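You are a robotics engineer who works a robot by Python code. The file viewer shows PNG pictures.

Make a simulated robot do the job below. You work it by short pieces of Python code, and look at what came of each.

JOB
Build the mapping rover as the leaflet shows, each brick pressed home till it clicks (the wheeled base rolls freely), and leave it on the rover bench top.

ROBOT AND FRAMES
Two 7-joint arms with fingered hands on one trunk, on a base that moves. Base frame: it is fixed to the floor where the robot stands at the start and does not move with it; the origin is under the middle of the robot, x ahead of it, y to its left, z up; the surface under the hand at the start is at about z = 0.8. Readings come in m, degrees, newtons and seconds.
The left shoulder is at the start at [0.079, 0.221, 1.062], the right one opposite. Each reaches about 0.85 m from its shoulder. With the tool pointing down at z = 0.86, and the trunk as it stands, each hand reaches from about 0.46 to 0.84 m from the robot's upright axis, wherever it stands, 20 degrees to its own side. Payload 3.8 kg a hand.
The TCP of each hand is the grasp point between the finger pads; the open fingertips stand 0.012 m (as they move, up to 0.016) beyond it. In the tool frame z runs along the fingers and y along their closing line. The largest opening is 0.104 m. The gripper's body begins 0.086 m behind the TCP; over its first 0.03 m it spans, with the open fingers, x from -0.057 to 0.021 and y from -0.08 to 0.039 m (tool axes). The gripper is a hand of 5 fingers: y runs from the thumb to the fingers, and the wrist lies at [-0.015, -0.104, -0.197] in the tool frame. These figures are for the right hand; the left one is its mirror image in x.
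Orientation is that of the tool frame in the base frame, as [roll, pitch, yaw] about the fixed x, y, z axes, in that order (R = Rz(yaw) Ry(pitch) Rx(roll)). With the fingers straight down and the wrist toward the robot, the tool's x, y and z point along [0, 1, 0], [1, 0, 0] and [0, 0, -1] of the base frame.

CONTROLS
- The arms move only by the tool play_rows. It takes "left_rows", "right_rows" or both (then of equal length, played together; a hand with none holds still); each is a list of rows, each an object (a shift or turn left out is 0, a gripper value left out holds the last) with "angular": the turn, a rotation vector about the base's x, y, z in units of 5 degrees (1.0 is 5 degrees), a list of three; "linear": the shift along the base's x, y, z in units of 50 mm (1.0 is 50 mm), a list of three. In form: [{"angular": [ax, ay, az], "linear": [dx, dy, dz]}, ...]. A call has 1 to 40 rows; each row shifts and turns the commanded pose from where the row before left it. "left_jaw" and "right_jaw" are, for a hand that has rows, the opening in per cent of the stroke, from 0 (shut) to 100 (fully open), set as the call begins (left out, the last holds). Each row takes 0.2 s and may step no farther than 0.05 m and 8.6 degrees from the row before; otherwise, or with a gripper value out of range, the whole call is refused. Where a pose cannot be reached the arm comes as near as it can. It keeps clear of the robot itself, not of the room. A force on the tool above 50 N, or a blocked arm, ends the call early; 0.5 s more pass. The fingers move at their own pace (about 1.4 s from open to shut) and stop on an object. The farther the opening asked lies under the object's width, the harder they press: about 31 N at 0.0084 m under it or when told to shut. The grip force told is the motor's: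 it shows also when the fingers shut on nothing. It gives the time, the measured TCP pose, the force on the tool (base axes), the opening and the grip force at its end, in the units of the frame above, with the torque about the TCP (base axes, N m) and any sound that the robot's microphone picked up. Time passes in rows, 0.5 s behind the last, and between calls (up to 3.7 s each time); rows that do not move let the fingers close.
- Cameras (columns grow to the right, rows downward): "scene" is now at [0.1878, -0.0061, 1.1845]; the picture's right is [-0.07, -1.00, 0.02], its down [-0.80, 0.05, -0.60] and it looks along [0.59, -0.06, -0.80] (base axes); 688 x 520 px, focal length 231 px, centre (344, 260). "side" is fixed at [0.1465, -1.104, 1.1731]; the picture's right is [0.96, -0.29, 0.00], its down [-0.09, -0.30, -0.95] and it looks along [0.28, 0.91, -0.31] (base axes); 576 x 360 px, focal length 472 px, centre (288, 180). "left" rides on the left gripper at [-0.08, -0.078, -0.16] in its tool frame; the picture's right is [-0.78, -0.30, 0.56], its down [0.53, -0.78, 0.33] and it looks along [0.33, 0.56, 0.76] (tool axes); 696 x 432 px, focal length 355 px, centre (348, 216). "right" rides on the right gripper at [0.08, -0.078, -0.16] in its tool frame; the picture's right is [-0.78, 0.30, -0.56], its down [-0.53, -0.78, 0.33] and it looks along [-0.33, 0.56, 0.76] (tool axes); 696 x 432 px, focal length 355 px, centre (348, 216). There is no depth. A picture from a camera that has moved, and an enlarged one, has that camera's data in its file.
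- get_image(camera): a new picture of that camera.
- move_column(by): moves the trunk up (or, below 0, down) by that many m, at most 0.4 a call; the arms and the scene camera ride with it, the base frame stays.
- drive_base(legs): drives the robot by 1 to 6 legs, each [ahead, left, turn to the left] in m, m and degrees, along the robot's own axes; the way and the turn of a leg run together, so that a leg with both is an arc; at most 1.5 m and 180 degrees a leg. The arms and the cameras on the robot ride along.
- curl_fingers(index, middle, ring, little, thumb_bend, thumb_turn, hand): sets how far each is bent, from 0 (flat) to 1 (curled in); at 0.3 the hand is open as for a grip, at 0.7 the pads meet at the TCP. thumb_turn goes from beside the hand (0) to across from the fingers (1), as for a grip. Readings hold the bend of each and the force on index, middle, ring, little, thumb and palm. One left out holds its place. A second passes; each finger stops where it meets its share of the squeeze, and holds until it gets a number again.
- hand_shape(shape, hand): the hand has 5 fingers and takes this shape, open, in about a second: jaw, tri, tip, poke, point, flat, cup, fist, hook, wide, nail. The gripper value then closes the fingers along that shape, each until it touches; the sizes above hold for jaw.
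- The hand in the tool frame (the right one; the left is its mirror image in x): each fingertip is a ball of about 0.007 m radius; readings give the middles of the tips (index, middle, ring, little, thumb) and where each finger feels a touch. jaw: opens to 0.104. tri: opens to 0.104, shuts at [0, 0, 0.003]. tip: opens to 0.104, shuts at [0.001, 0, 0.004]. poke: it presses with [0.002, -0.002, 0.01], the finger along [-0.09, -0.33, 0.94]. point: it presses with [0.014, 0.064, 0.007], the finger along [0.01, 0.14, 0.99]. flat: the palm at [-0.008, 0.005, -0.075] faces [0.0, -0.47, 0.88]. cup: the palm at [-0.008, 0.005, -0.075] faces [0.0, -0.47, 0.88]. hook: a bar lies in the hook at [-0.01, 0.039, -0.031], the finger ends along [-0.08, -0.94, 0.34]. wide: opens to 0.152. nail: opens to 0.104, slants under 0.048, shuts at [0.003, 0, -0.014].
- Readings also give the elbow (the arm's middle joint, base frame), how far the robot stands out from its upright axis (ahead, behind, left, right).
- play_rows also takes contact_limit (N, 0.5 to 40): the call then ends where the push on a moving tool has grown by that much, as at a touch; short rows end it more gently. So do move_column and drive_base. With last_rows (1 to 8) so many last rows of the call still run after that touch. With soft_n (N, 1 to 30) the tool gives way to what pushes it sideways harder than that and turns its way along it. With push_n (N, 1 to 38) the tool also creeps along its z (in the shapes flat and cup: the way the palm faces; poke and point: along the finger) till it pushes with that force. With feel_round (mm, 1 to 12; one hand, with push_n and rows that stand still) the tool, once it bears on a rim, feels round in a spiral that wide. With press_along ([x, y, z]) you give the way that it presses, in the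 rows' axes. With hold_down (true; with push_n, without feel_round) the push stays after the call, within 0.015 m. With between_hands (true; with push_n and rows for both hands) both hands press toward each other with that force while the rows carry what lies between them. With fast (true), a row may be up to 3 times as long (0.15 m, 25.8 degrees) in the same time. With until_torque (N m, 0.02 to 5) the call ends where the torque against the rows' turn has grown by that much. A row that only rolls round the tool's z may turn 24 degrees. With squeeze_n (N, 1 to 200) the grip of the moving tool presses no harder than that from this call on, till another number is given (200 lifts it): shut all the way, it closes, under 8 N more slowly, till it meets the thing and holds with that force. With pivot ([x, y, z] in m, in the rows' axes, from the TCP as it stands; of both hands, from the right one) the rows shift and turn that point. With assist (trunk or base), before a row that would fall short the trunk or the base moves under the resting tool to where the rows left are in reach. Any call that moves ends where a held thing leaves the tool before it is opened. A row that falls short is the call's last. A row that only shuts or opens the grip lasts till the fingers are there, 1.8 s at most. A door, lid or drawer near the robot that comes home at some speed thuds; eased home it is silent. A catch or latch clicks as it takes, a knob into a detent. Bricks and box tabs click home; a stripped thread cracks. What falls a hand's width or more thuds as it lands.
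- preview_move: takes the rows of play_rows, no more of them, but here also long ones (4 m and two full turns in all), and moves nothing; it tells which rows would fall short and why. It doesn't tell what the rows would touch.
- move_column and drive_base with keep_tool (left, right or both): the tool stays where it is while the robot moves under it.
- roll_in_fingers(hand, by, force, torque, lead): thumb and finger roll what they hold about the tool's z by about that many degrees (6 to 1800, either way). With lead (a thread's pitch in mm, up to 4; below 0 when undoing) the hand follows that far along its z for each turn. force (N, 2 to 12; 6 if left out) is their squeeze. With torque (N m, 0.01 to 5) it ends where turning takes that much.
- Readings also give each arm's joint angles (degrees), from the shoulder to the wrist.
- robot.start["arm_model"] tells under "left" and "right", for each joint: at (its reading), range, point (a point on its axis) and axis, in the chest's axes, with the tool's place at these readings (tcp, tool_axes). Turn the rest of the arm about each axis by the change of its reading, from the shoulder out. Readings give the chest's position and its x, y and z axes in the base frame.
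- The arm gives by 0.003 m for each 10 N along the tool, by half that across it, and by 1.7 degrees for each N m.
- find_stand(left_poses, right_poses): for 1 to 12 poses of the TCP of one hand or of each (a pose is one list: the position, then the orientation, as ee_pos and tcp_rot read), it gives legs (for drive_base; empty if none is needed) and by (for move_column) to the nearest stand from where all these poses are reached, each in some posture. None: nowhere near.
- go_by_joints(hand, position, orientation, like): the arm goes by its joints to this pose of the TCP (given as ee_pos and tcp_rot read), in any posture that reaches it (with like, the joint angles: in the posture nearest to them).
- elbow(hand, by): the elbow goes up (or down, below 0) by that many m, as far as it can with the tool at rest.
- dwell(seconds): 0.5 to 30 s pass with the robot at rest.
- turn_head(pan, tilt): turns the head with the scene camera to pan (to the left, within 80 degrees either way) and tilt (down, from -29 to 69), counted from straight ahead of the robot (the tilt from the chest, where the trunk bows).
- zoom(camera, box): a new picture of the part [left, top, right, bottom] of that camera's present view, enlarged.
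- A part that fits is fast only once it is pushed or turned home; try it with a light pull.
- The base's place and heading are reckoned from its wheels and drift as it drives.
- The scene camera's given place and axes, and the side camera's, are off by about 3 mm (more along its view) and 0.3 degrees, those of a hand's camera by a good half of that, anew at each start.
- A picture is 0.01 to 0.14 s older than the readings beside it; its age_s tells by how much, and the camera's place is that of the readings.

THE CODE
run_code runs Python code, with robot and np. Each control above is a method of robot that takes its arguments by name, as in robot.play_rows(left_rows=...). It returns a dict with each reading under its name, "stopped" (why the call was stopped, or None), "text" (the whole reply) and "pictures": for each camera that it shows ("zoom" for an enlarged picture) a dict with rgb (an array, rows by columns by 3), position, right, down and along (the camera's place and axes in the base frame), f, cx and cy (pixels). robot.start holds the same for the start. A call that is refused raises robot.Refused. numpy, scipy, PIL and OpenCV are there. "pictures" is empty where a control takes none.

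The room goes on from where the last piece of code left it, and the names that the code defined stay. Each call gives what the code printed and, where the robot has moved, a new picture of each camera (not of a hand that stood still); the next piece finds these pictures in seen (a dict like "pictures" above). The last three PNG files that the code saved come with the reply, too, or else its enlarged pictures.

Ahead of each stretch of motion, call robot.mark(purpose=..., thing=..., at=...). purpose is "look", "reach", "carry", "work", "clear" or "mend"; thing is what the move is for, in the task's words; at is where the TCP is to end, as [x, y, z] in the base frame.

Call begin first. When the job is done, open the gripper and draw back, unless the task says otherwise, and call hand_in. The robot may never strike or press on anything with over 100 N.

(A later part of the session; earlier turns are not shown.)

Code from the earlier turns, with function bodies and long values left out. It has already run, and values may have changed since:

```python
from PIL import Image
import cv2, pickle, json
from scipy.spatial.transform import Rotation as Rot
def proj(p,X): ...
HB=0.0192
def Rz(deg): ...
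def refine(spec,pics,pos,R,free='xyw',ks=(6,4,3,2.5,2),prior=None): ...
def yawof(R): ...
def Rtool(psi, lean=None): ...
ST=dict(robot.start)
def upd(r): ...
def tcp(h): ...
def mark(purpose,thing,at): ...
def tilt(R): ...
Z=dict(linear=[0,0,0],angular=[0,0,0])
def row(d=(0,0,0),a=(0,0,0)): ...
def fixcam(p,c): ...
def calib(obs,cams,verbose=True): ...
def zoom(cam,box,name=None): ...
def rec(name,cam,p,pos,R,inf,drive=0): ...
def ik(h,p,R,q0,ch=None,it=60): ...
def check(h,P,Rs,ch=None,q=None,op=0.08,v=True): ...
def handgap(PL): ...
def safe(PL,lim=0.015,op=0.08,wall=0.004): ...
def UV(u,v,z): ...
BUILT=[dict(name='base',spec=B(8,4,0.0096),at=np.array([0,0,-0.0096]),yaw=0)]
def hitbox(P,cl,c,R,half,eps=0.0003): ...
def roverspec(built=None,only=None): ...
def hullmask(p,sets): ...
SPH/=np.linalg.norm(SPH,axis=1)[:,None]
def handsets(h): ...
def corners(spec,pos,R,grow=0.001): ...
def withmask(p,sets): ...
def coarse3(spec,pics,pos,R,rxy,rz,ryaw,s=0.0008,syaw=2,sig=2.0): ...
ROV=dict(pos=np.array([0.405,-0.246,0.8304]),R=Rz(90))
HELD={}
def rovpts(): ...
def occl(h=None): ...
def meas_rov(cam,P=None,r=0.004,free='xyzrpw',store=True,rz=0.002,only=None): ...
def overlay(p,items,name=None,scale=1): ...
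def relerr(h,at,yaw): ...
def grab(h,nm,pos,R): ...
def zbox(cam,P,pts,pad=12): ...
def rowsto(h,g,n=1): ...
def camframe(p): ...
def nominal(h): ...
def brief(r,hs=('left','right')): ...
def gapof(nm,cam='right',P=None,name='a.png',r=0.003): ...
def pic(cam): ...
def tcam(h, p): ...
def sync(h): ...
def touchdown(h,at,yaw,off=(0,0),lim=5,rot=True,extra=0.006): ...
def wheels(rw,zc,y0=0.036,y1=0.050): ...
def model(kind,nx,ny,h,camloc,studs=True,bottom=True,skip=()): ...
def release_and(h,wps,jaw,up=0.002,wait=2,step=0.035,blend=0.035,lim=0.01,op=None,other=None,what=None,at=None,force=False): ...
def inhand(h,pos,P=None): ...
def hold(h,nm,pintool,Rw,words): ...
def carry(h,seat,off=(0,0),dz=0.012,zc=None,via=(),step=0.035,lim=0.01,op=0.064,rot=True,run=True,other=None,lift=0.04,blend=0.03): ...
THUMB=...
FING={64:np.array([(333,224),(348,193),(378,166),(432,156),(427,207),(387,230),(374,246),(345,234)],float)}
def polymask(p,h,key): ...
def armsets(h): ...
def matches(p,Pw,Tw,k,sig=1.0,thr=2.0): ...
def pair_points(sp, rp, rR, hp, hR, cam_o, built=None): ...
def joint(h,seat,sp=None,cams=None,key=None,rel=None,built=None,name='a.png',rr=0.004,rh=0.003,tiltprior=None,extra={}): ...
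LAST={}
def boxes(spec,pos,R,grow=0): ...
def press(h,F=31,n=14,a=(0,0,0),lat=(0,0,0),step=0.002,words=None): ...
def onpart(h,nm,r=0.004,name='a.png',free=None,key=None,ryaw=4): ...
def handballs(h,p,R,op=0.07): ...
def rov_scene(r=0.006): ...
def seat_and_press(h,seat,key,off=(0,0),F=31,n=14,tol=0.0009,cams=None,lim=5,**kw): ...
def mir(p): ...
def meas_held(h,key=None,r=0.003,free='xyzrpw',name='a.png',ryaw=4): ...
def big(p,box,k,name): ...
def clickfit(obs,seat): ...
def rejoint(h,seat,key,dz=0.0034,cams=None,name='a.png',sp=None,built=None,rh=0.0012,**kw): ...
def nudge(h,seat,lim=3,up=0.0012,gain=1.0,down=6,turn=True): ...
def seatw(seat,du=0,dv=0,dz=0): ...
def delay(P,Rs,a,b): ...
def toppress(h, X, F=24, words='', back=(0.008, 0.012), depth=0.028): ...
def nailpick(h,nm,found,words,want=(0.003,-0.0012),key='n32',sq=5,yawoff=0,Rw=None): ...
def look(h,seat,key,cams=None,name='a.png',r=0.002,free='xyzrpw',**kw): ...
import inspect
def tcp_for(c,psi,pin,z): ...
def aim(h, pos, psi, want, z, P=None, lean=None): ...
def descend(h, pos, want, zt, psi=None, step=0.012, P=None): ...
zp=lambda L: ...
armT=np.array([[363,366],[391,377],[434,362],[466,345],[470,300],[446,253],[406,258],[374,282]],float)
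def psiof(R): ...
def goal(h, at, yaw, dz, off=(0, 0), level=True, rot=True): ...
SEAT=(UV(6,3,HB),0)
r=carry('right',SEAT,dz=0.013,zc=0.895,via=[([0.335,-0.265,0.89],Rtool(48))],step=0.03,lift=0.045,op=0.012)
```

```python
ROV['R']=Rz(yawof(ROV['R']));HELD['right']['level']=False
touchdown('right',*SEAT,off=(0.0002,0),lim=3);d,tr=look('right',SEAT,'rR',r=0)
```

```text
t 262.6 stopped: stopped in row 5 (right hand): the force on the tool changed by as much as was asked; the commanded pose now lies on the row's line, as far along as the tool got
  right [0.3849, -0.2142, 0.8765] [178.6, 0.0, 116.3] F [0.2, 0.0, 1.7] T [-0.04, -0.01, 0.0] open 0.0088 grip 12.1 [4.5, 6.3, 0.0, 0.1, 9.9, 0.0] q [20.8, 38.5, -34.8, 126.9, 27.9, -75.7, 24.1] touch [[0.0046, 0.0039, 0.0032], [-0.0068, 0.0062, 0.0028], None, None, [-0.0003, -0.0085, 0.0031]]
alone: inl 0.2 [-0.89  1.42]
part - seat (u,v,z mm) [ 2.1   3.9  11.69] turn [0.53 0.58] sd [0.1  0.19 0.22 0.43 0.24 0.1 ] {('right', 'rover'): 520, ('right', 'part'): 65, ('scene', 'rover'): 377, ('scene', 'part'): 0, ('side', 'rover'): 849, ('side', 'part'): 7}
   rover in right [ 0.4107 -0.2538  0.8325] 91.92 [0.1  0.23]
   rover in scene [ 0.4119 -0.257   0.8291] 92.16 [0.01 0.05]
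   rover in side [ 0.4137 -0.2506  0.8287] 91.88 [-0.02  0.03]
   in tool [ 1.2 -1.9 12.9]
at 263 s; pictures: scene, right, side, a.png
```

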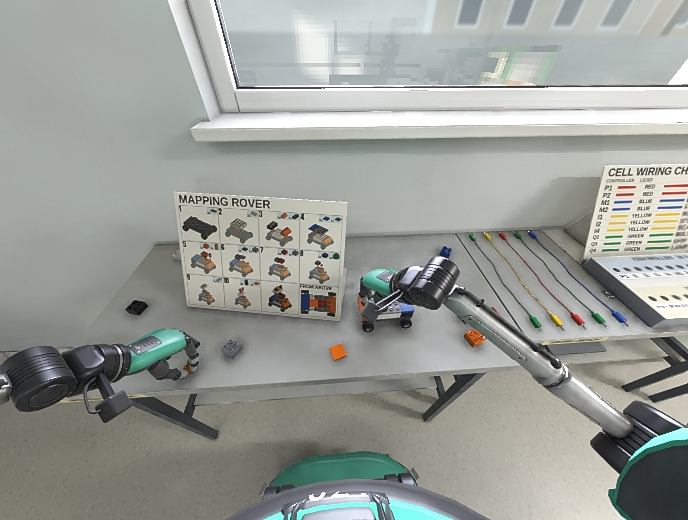

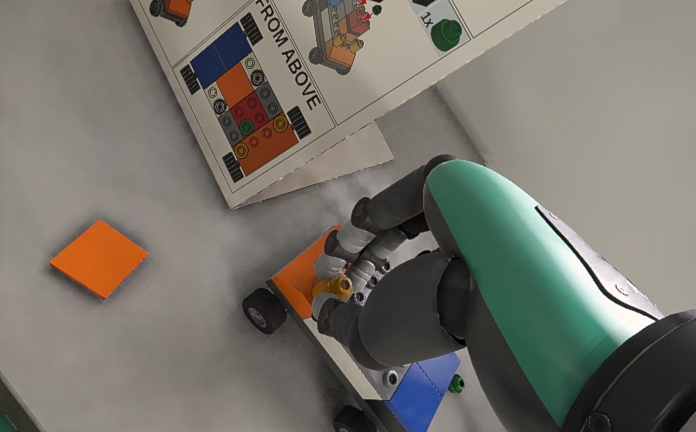

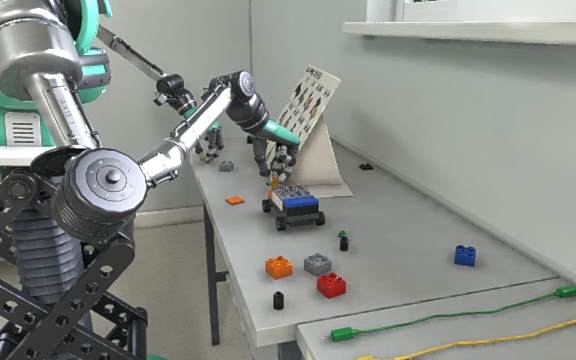

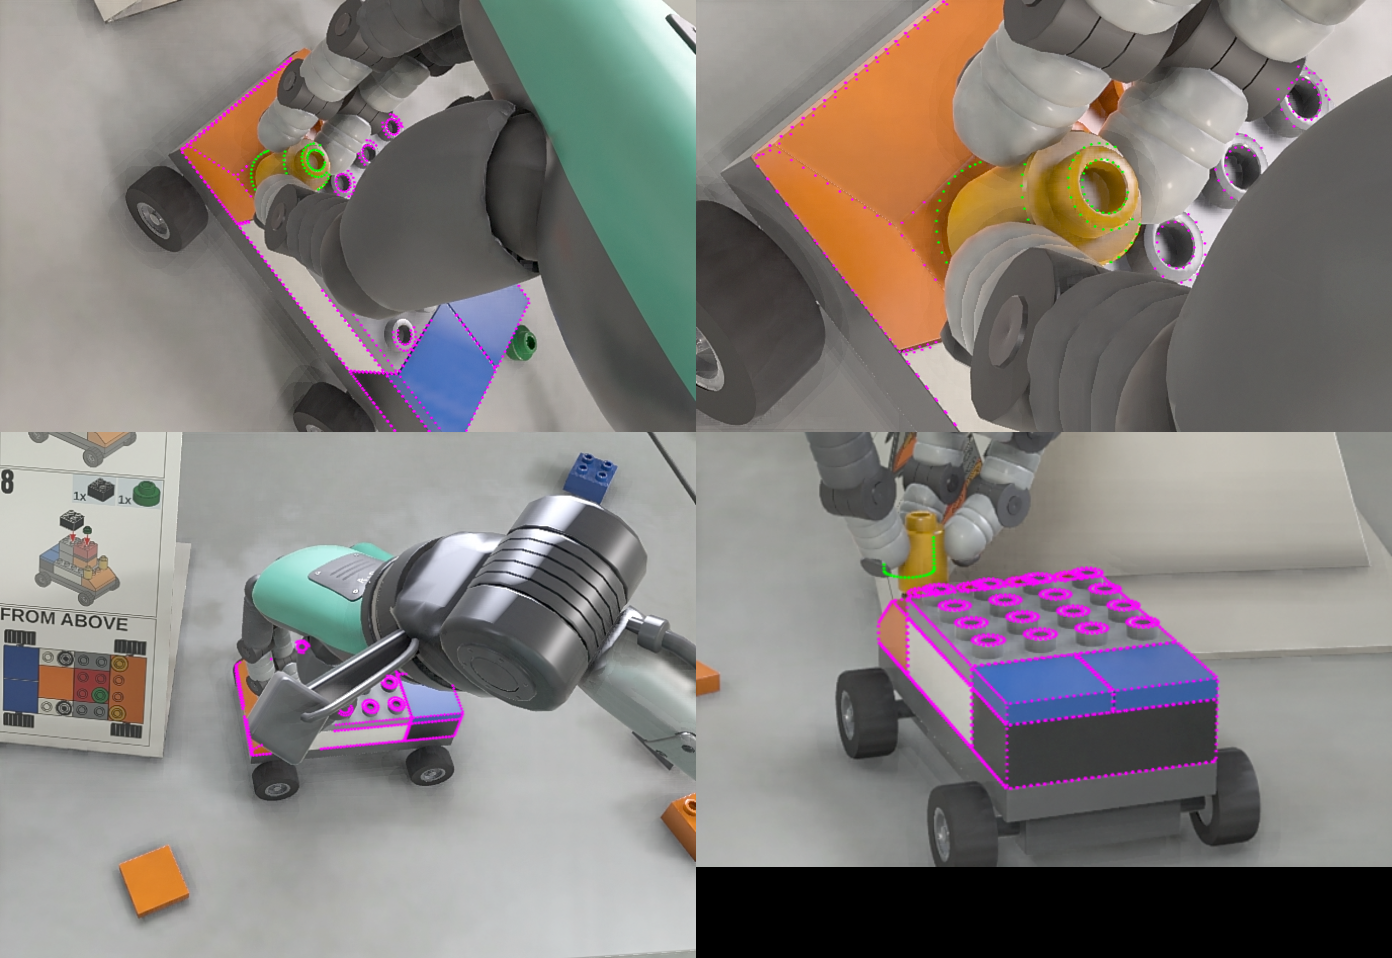

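```python
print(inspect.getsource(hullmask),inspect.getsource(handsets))
HELD['right']['p']=np.array([-0.0012,0,0.0188]);sync('right')
d,tr=joint('right',SEAT,key='rR',rel=(SEAT[0]+[-0.0005,0,0.0064],np.eye(3)),rh=0,name='a.png')
big(zoom('side',[232,150,328,210]),[170,90,350,290],4,'b.png')
```

```text
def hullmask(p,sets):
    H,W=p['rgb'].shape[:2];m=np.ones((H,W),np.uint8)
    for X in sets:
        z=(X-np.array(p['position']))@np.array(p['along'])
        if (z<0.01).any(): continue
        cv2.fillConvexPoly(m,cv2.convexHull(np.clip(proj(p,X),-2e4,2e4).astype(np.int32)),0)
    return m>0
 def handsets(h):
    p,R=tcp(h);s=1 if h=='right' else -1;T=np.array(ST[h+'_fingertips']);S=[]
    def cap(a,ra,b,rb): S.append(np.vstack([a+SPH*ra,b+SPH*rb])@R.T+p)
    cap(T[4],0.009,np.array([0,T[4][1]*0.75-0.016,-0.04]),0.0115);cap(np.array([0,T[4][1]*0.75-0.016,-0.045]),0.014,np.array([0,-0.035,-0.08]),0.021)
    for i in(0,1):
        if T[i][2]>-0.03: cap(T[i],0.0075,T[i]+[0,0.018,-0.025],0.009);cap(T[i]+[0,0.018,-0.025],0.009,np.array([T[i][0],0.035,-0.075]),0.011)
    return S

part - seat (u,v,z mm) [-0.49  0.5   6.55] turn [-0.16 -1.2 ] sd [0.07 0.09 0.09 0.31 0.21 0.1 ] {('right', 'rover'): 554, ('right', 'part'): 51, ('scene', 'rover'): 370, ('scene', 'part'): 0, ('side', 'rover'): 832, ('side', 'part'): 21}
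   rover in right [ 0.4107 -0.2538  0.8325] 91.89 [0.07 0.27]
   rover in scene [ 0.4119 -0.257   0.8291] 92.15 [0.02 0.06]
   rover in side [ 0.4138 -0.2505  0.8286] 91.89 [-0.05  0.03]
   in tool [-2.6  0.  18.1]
at 263 s; pictures: a.png, b.png
```

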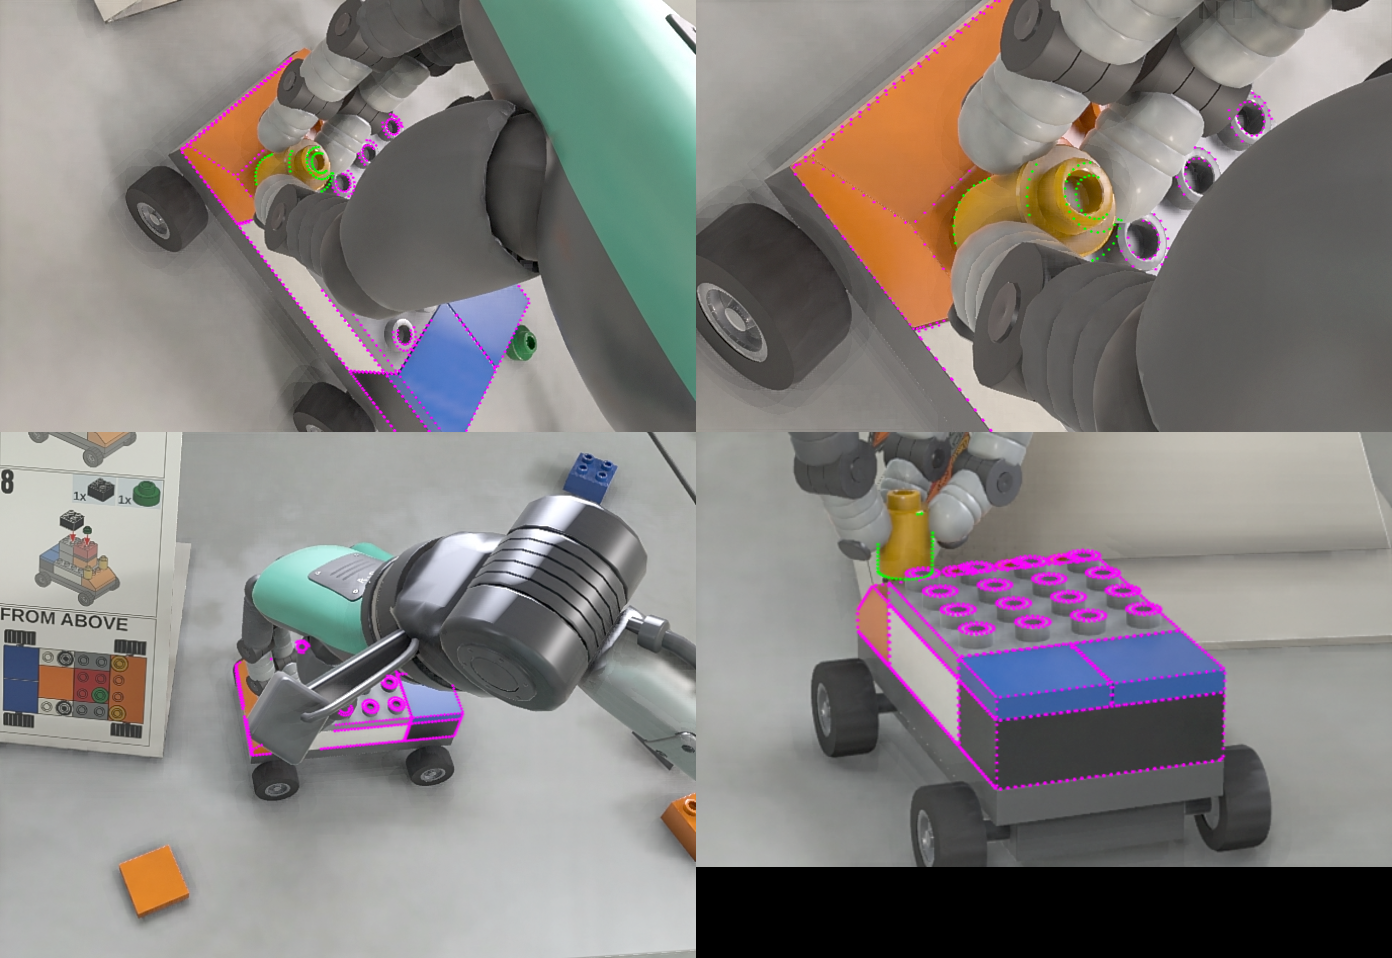

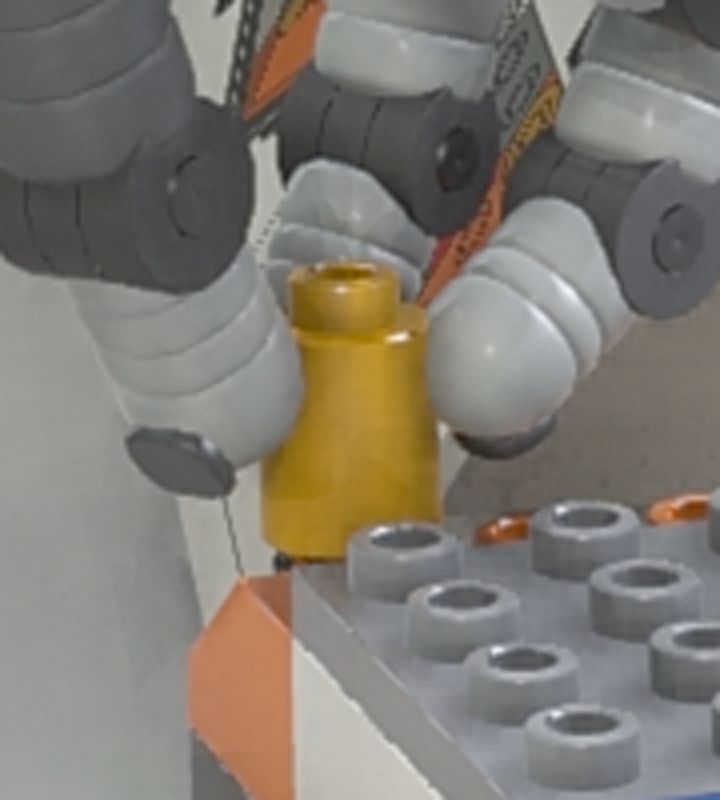

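```python
def inrov(z,v):
    q=dict(z);R=v['rR']
    q['position']=R.T@(np.array(z['position'])-v['rp'])
    for k in('right','down','along'): q[k]=R.T@np.array(z[k])
    return q
def tipsets(h,k=0.8):
    p,R=tcp(h);T=np.array(ST[h+'_fingertips'])
    return [(T[i]+SPH*0.007*k)@R.T+p for i in(0,1,4)]
def roundfit(h,seat,key,init,sp=None,cams=None,name='b.png',held=True,tilts=(0,5),dzs=(0,),built=None,apply=True):
    V=LAST['V'];sp=sp or HELD[h]['spec'];Zs=[];built=BUILT if built is None else built
    p0=seat[0]+np.array(init)
    for v in V:
        if cams and v['cam'] not in cams: continue
        z=zbox(v['cam'],v['P'],corners(sp,v['rp']+v['rR']@p0,v['rR']),10 if v['cam']==h else 3)
        if v['cam']==h: z['mask']=polymask(z,h,key) if key else hullmask(z,handsets(h))
        elif v['cam']=='side': z['mask']=np.ones(z['rgb'].shape[:2],bool)
        else: z['mask']=hullmask(z,[s for k in('left','right') if k!=v['cam'] for s in handsets(k)+armsets(k)])
        Zs.append(inrov(z,v))
    def spec(R_,pos_):
        return sp
    out=[]
    st=[(0,0)]+[(a*np.cos(b),a*np.sin(b)) for a in tilts if a for b in np.arange(0,6.2,np.pi/3)]
    for dz in dzs:
      for a,b in st:
        R=Rot.from_rotvec(np.radians([a,b,0])).as_matrix();c=np.array([0,0,sp['h']*0.3]);pos=p0+[0,0,dz]+c-R@c
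        try: pos,R,inf=refine(sp,Zs,pos,R,'xyzrp',ks=(10,7,5,3,2.5))
        except Exception as e: continue
        out.append((inf['inl']*inf['N'],pos,R,inf))
    out.sort(key=lambda o:-o[0])
    for o in out[:3]: print(round(o[0]),'of',o[3]['N'],((o[1]-seat[0])*1000).round(2),'axis u,v',np.degrees(o[2][:2,2]).round(1))
    _,pos,R,inf=out[0]
    if name:
        ims=[]
        for z in Zs:
            im=overlay(z,[(sp,pos,R)]);c=proj(z,pos+[0,0,sp['h']/2]).astype(int);w=150 if z['f']>2000 and im.shape[1]>600 else 70
            im=np.pad(im,((w,w),(w,w),(0,0)))[c[1]:c[1]+2*w,c[0]:c[0]+2*w];ims.append(cv2.resize(im,(520,520),interpolation=cv2.INTER_CUBIC))
        Image.fromarray(np.hstack(ims)).save(name)
    LAST.update(d=pos-seat[0],hp=pos,hR=R,tr=np.degrees(np.cross([0,0,1],R[:,2])))
    if held and apply:
        t,Rt=tcp(h);Hd=HELD[h];Hd['pos']=ROV['pos']+ROV['R']@pos;Hd['Rw']=ROV['R']@R;Hd['p']=Rt.T@(Hd['pos']-t);Hd['R']=Rt.T@Hd['Rw']
    return pos-seat[0],R
d,R=roundfit('right',SEAT,'rR',(-0.0003,0.0005,0.0064),cams=('right','side'))
```

```text
86 of 288 [-0.7   0.07  6.16] axis u,v [3.8 1.1]
78 of 288 [-0.62  0.1   6.29] axis u,v [0.1 4. ]
72 of 288 [-0.64  0.36  6.18] axis u,v [ 2.4 -2.8]
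at 263 s; pictures: b.png
```

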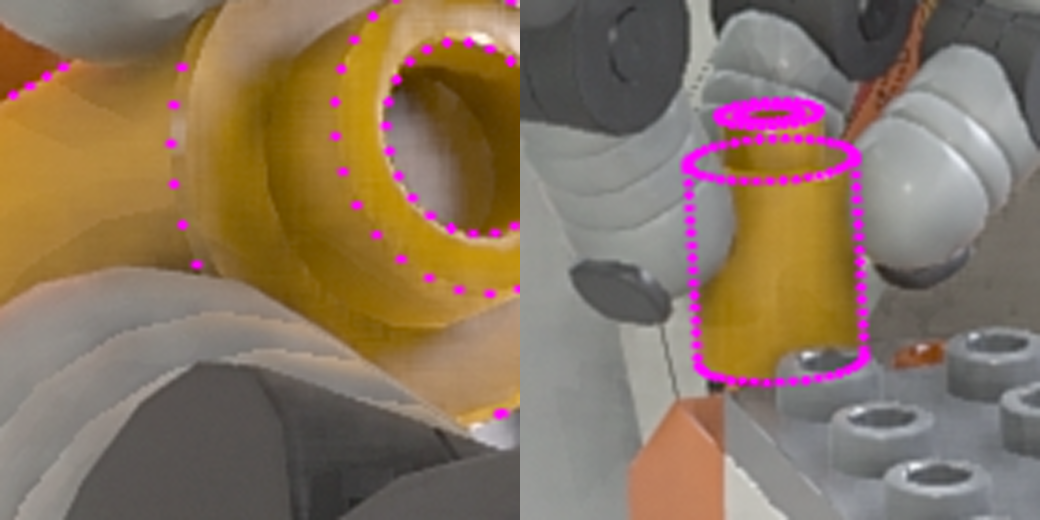

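```python
U=ROV['R'][:,0];Vv=ROV['R'][:,1]
mark('work','amber round brick',tcp('right')[0]+U*0.0005)
r=upd(robot.play_rows(right_rows=[row(U*0.0004+[0,0,0.0012],-Vv*2.2),Z]));brief(r,['right'])
def lookr(h,seat,key,init,cams=None,fit=None,**kw):
    cams=cams or (h,'scene','side');sv_=dict(HELD[h])
    joint(h,seat,key=key,cams=cams,rel=(seat[0]+np.array(init),np.eye(3)),rh=0,name='a.png');HELD[h].update(sv_)
    return roundfit(h,seat,key,init,cams=fit or (h,'side'),**kw)
d,R=lookr('right',SEAT,'rR',(0.0005,0,0.007))
```

```text
t 263.1 stopped: None
  right [0.3831, -0.2137, 0.8765] [177.6, -1.7, 116.3] F [0.3, -0.6, 0.7] T [-0.05, 0.0, 0.01] open 0.0089 grip 12.5 [4.8, 6.4, 0.0, 0.0, 9.7, 0.0] q [19.6, 39.1, -33.5, 127.1, 29.2, -73.7, 24.2] touch [[0.0049, 0.0041, 0.0026], [-0.0072, 0.0068, 0.0039], None, None, [-0.0003, -0.0087, 0.003]]
part - seat (u,v,z mm) [-0.77  0.24  7.02] turn [-0.59  1.18] sd [0.07 0.09 0.11 0.26 0.17 0.1 ] {('right', 'rover'): 616, ('right', 'part'): 100, ('scene', 'rover'): 359, ('scene', 'part'): 0, ('side', 'rover'): 863, ('side', 'part'): 22}
   rover in right [ 0.4108 -0.2526  0.8324] 92.0 [0.06 0.22]
   rover in scene [ 0.4118 -0.2555  0.8293] 92.18 [-0.01  0.06]
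   rover in side [ 0.4136 -0.2493  0.8288] 91.83 [-0.05  0.03]
   in tool [-2.1  0.3 18.1]
81 of 288 [-0.81  0.14  6.81] axis u,v [-0.6  1.2]
72 of 288 [ 1.12 -0.29  6.09] axis u,v [-0.7 -2.5]
63 of 288 [ 0.85 -0.18  6.32] axis u,v [-1.6 -1.6]
at 263 s; pictures: scene, side, a.png, b.png
```

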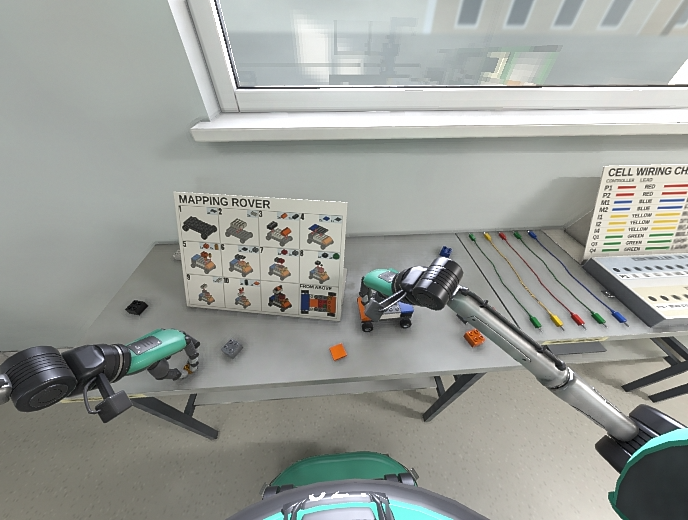

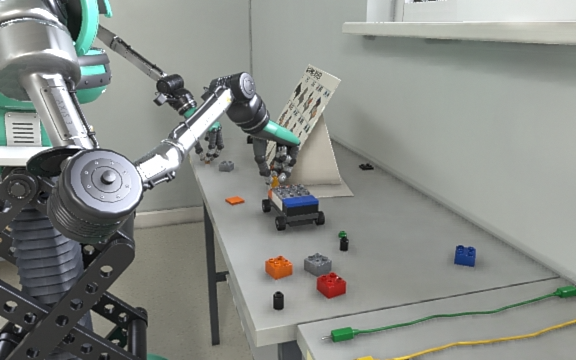

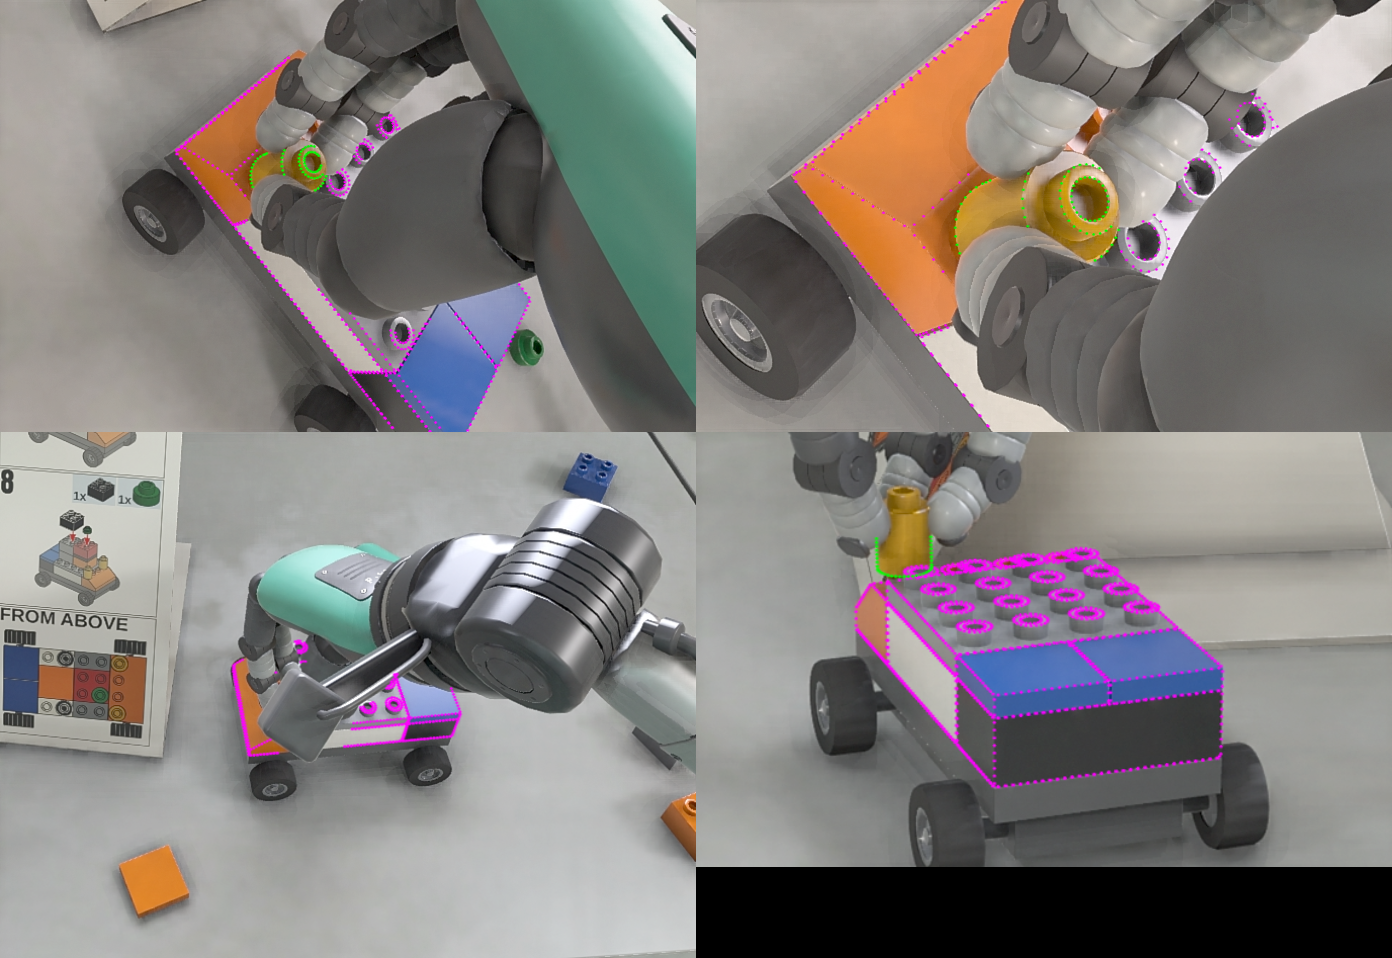

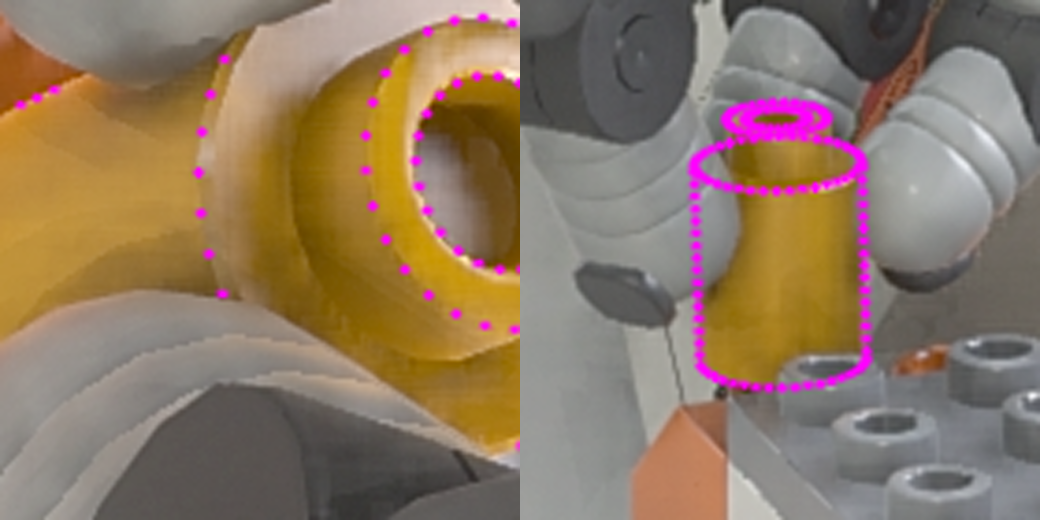

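```python
mark('work','amber round brick',tcp('right')[0]+U*0.0013-[0,0,0.003])
r=upd(robot.play_rows(right_rows=[row([0,0,0.001]),row(U*0.0013-Vv*0.0001),Z]+[row([0,0,-0.001])]*8,contact_limit=3));brief(r,['right'])
d,R=lookr('right',SEAT,'rR',(0.0003,0,0.0038))
```

```text
t 265.5 stopped: stopped in row 9 (right hand): the force on the tool changed by as much as was asked; the commanded pose now lies on the row's line, as far along as the tool got
  right [0.3839, -0.2112, 0.8744] [177.6, -1.8, 116.2] F [-0.3, 0.2, 0.1] T [-0.02, 0.02, -0.02] open 0.0097 grip 12.7 [6.0, 9.3, 0.0, 0.0, 11.0, 0.0] q [19.7, 38.7, -33.8, 126.5, 29.0, -73.4, 24.1] touch [[0.0037, 0.0042, 0.003], [-0.0061, 0.0055, 0.003], None, None, [-0.0006, -0.0084, 0.0034]]
part - seat (u,v,z mm) [ 0.26 -1.16  5.15] turn [-2.94  1.33] sd [0.07 0.1  0.15 0.26 0.18 0.1 ] {('right', 'rover'): 609, ('right', 'part'): 101, ('scene', 'rover'): 364, ('scene', 'part'): 0, ('side', 'rover'): 857, ('side', 'part'): 14}
   rover in right [ 0.4099 -0.2517  0.8321] 91.92 [0.06 0.24]
   rover in scene [ 0.4115 -0.2545  0.8294] 92.16 [0.01 0.04]
   rover in side [ 0.4136 -0.2483  0.8288] 91.89 [-0.05  0.02]
   in tool [-1.5  0.4 17.9]
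81 of 288 [ 0.14 -1.62  4.87] axis u,v [-2.4  5.7]
75 of 288 [ 0.18 -1.34  4.81] axis u,v [-2.9  1.4]
72 of 288 [ 0.12 -1.64  4.77] axis u,v [-1.4  5. ]
at 266 s; pictures: scene, side, a.png, b.png
```

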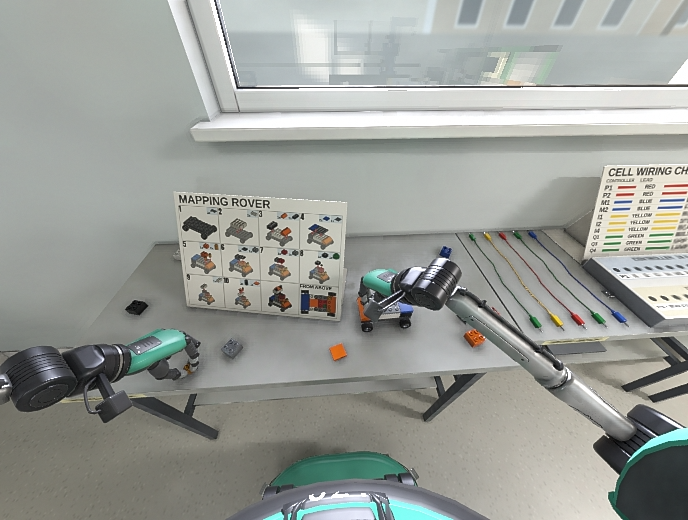

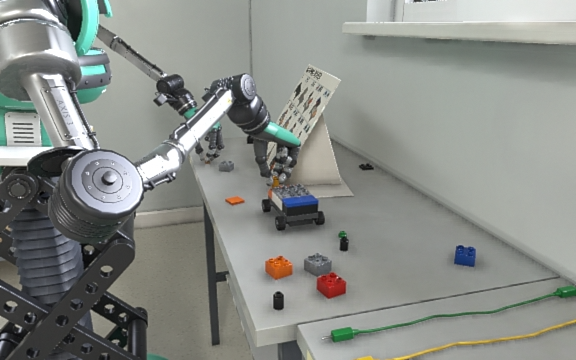

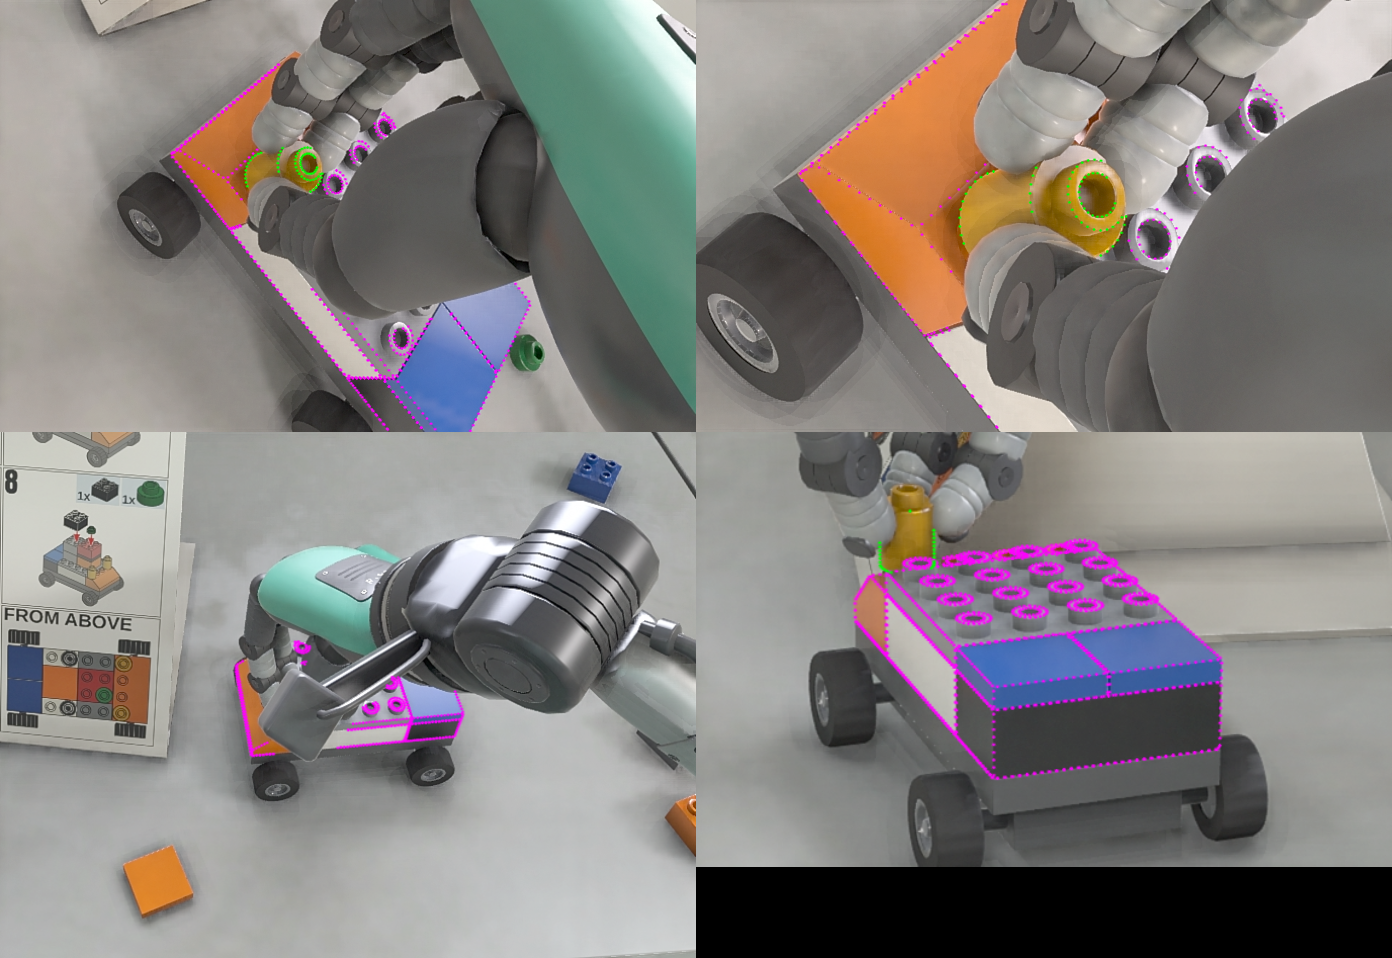

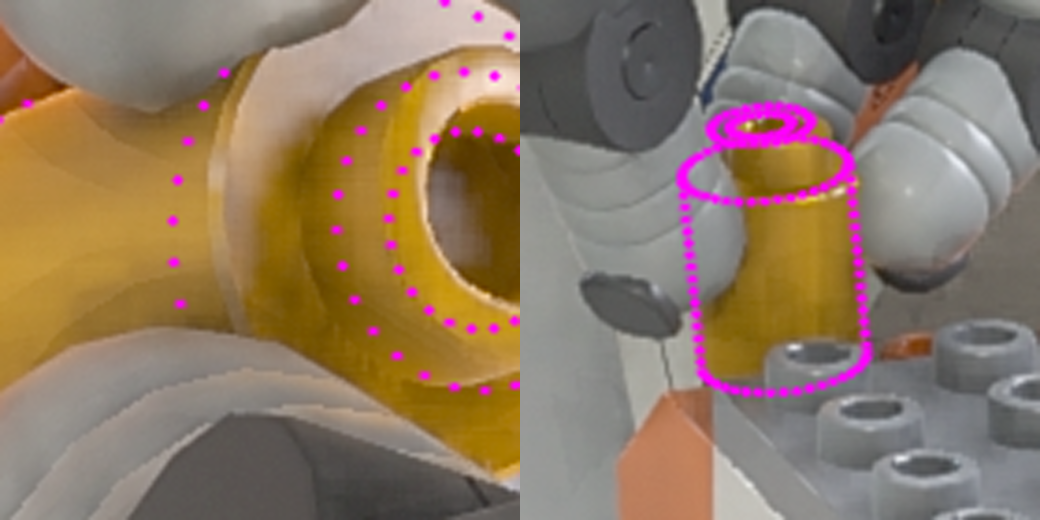

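```python
a=Vv*2.0;dd=Vv*0.0012+np.cross(np.radians(a),[0,0,0.018])
mark('work','amber round brick',tcp('right')[0]+dd-[0,0,0.002])
r=upd(robot.play_rows(right_rows=[row([0,0,0.0011]),row(dd,a),Z]+[row([0,0,-0.001])]*7,contact_limit=3.5));brief(r,['right'])
def lookj(h,seat,key,init,R=None,**kw): return joint(h,seat,key=key,rel=(seat[0]+np.array(init),np.eye(3) if R is None else R),rh=0,**kw)
d,tr=lookj('right',SEAT,'rR',(0.0002,-0.0002,0.004))
```

```text
t 267.9 stopped: stopped in row 9 (right hand): the force on the tool changed by as much as was asked; the commanded pose now lies on the row's line, as far along as the tool got
  right [0.3821, -0.2108, 0.8729] [178.6, -0.1, 116.5] F [1.3, 0.4, 1.1] T [0.02, 0.06, 0.01] open 0.0093 grip 14.3 [4.7, 7.9, 0.1, 0.1, 11.7, 0.0] q [20.7, 38.0, -35.2, 126.8, 27.3, -75.7, 24.4] touch [[0.0051, 0.0031, 0.0026], [-0.0079, 0.0062, 0.0028], None, None, [-0.001, -0.008, 0.0029]]
part - seat (u,v,z mm) [1.6  1.44 4.76] turn [-0.08 -2.3 ] sd [0.08 0.11 0.15 0.31 0.22 0.1 ] {('right', 'rover'): 504, ('right', 'part'): 56, ('scene', 'rover'): 313, ('scene', 'part'): 0, ('side', 'rover'): 852, ('side', 'part'): 9}
   rover in right [ 0.4109 -0.2528  0.8309] 91.96 [0.1  0.36]
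   rover in scene [ 0.4115 -0.2552  0.8296] 92.15 [0.03 0.03]
   rover in side [ 0.4136 -0.2493  0.8288] 91.85 [-0.07  0.03]
   in tool [-2.5  0.2 18.1]
at 268 s; pictures: scene, side, a.png
```

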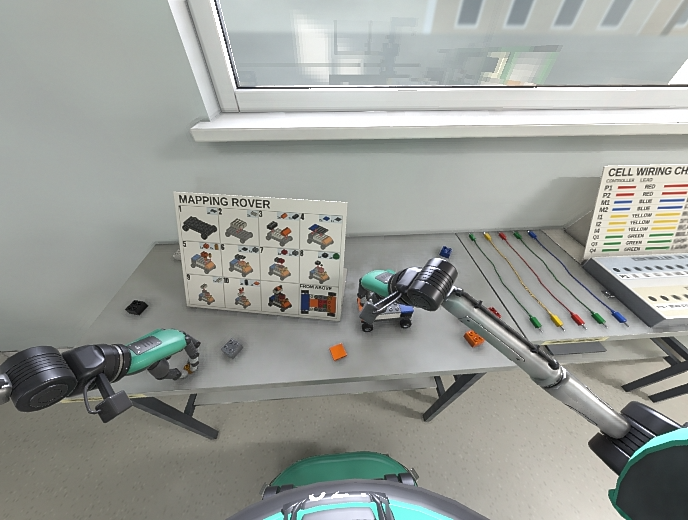

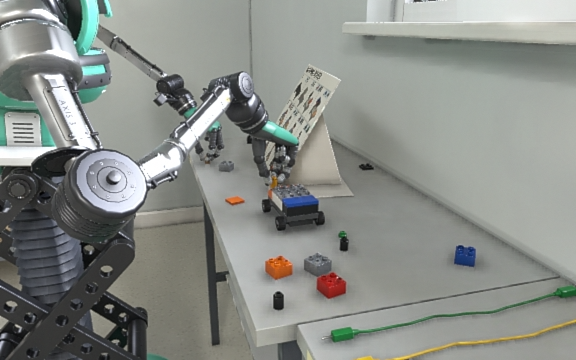

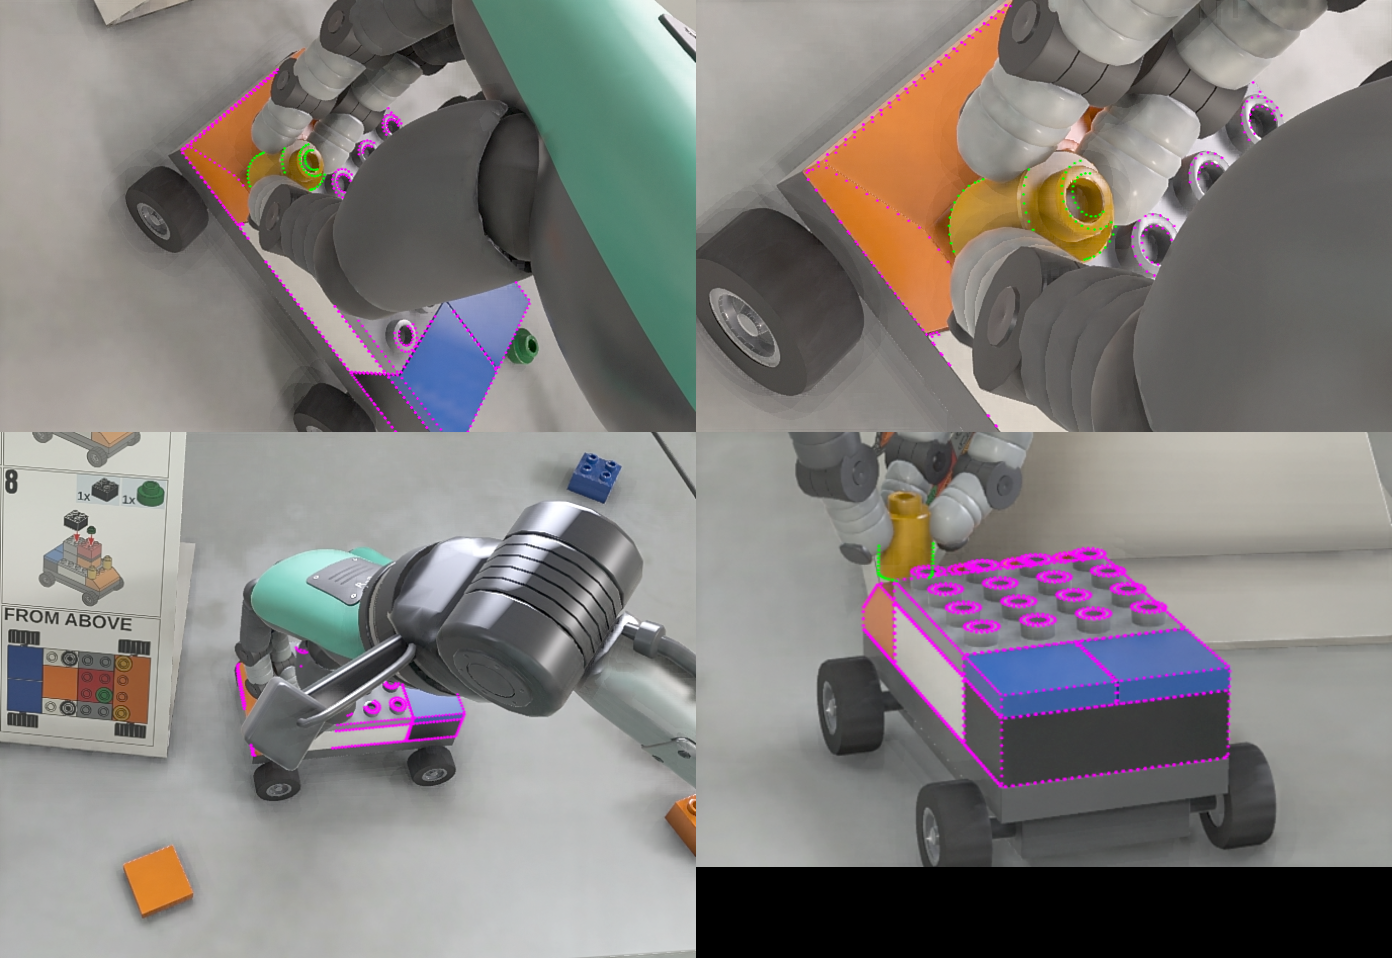

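```python
d,tr=lookj('right',SEAT,'rR',(0.0012,0.0012,0.0046),R=Rot.from_rotvec(np.radians([1.5,0,0])).as_matrix(),name='b.png')
dd=-(U*0.0011+Vv*0.0011)
mark('work','amber round brick',tcp('right')[0]+dd-[0,0,0.002])
r=upd(robot.play_rows(right_rows=[row([0,0,0.0012]),row(dd+[0,0,0.0003]),Z]+[row([0,0,-0.001])]*7,contact_limit=3));brief(r,['right'])
d,tr=lookj('right',SEAT,'rR',(0.0002,0.0002,0.004))
```

```text
part - seat (u,v,z mm) [1.67 1.56 4.8 ] turn [-0.47 -3.28] sd [0.08 0.11 0.14 0.3  0.24 0.1 ] {('right', 'rover'): 515, ('right', 'part'): 54, ('scene', 'rover'): 311, ('scene', 'part'): 0, ('side', 'rover'): 863, ('side', 'part'): 9}
   rover in right [ 0.4109 -0.2528  0.8309] 91.98 [0.11 0.3 ]
   rover in scene [ 0.4116 -0.2553  0.8295] 92.16 [0.03 0.04]
   rover in side [ 0.4135 -0.2493  0.8288] 91.85 [-0.06  0.03]
   in tool [-2.4  0.1 18.1]
t 270.1 stopped: stopped in row 9 (right hand): the force on the tool changed by as much as was asked; the commanded pose now lies on the row's line, as far along as the tool got
  right [0.3839, -0.2132, 0.8727] [178.6, -0.1, 116.5] F [1.4, 0.3, 0.8] T [-0.02, -0.03, 0.0] open 0.0082 grip 12.8 [5.0, 8.6, 0.0, 0.0, 10.9, 0.0] q [20.6, 38.2, -35.0, 126.5, 27.5, -75.3, 24.1] touch [[0.0049, 0.0042, 0.0035], [-0.007, 0.0059, 0.0039], None, None, [-0.0006, -0.0075, 0.0039]]
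part - seat (u,v,z mm) [ 0.35 -0.04  3.14] turn [0.25 1.25] sd [0.08 0.1  0.18 0.27 0.18 0.1 ] {('right', 'rover'): 525, ('right', 'part'): 97, ('scene', 'rover'): 345, ('scene', 'part'): 0, ('side', 'rover'): 846, ('side', 'part'): 12}
   rover in right [ 0.4119 -0.2536  0.8311] 91.91 [0.16 0.4 ]
   rover in scene [ 0.4115 -0.2558  0.8295] 92.22 [0.01 0.05]
   rover in side [ 0.4135 -0.2501  0.8289] 91.86 [-0.06  0.05]
   in tool [-2.6  0.2 18.7]
at 270 s; pictures: scene, side, b.png, a.png
```

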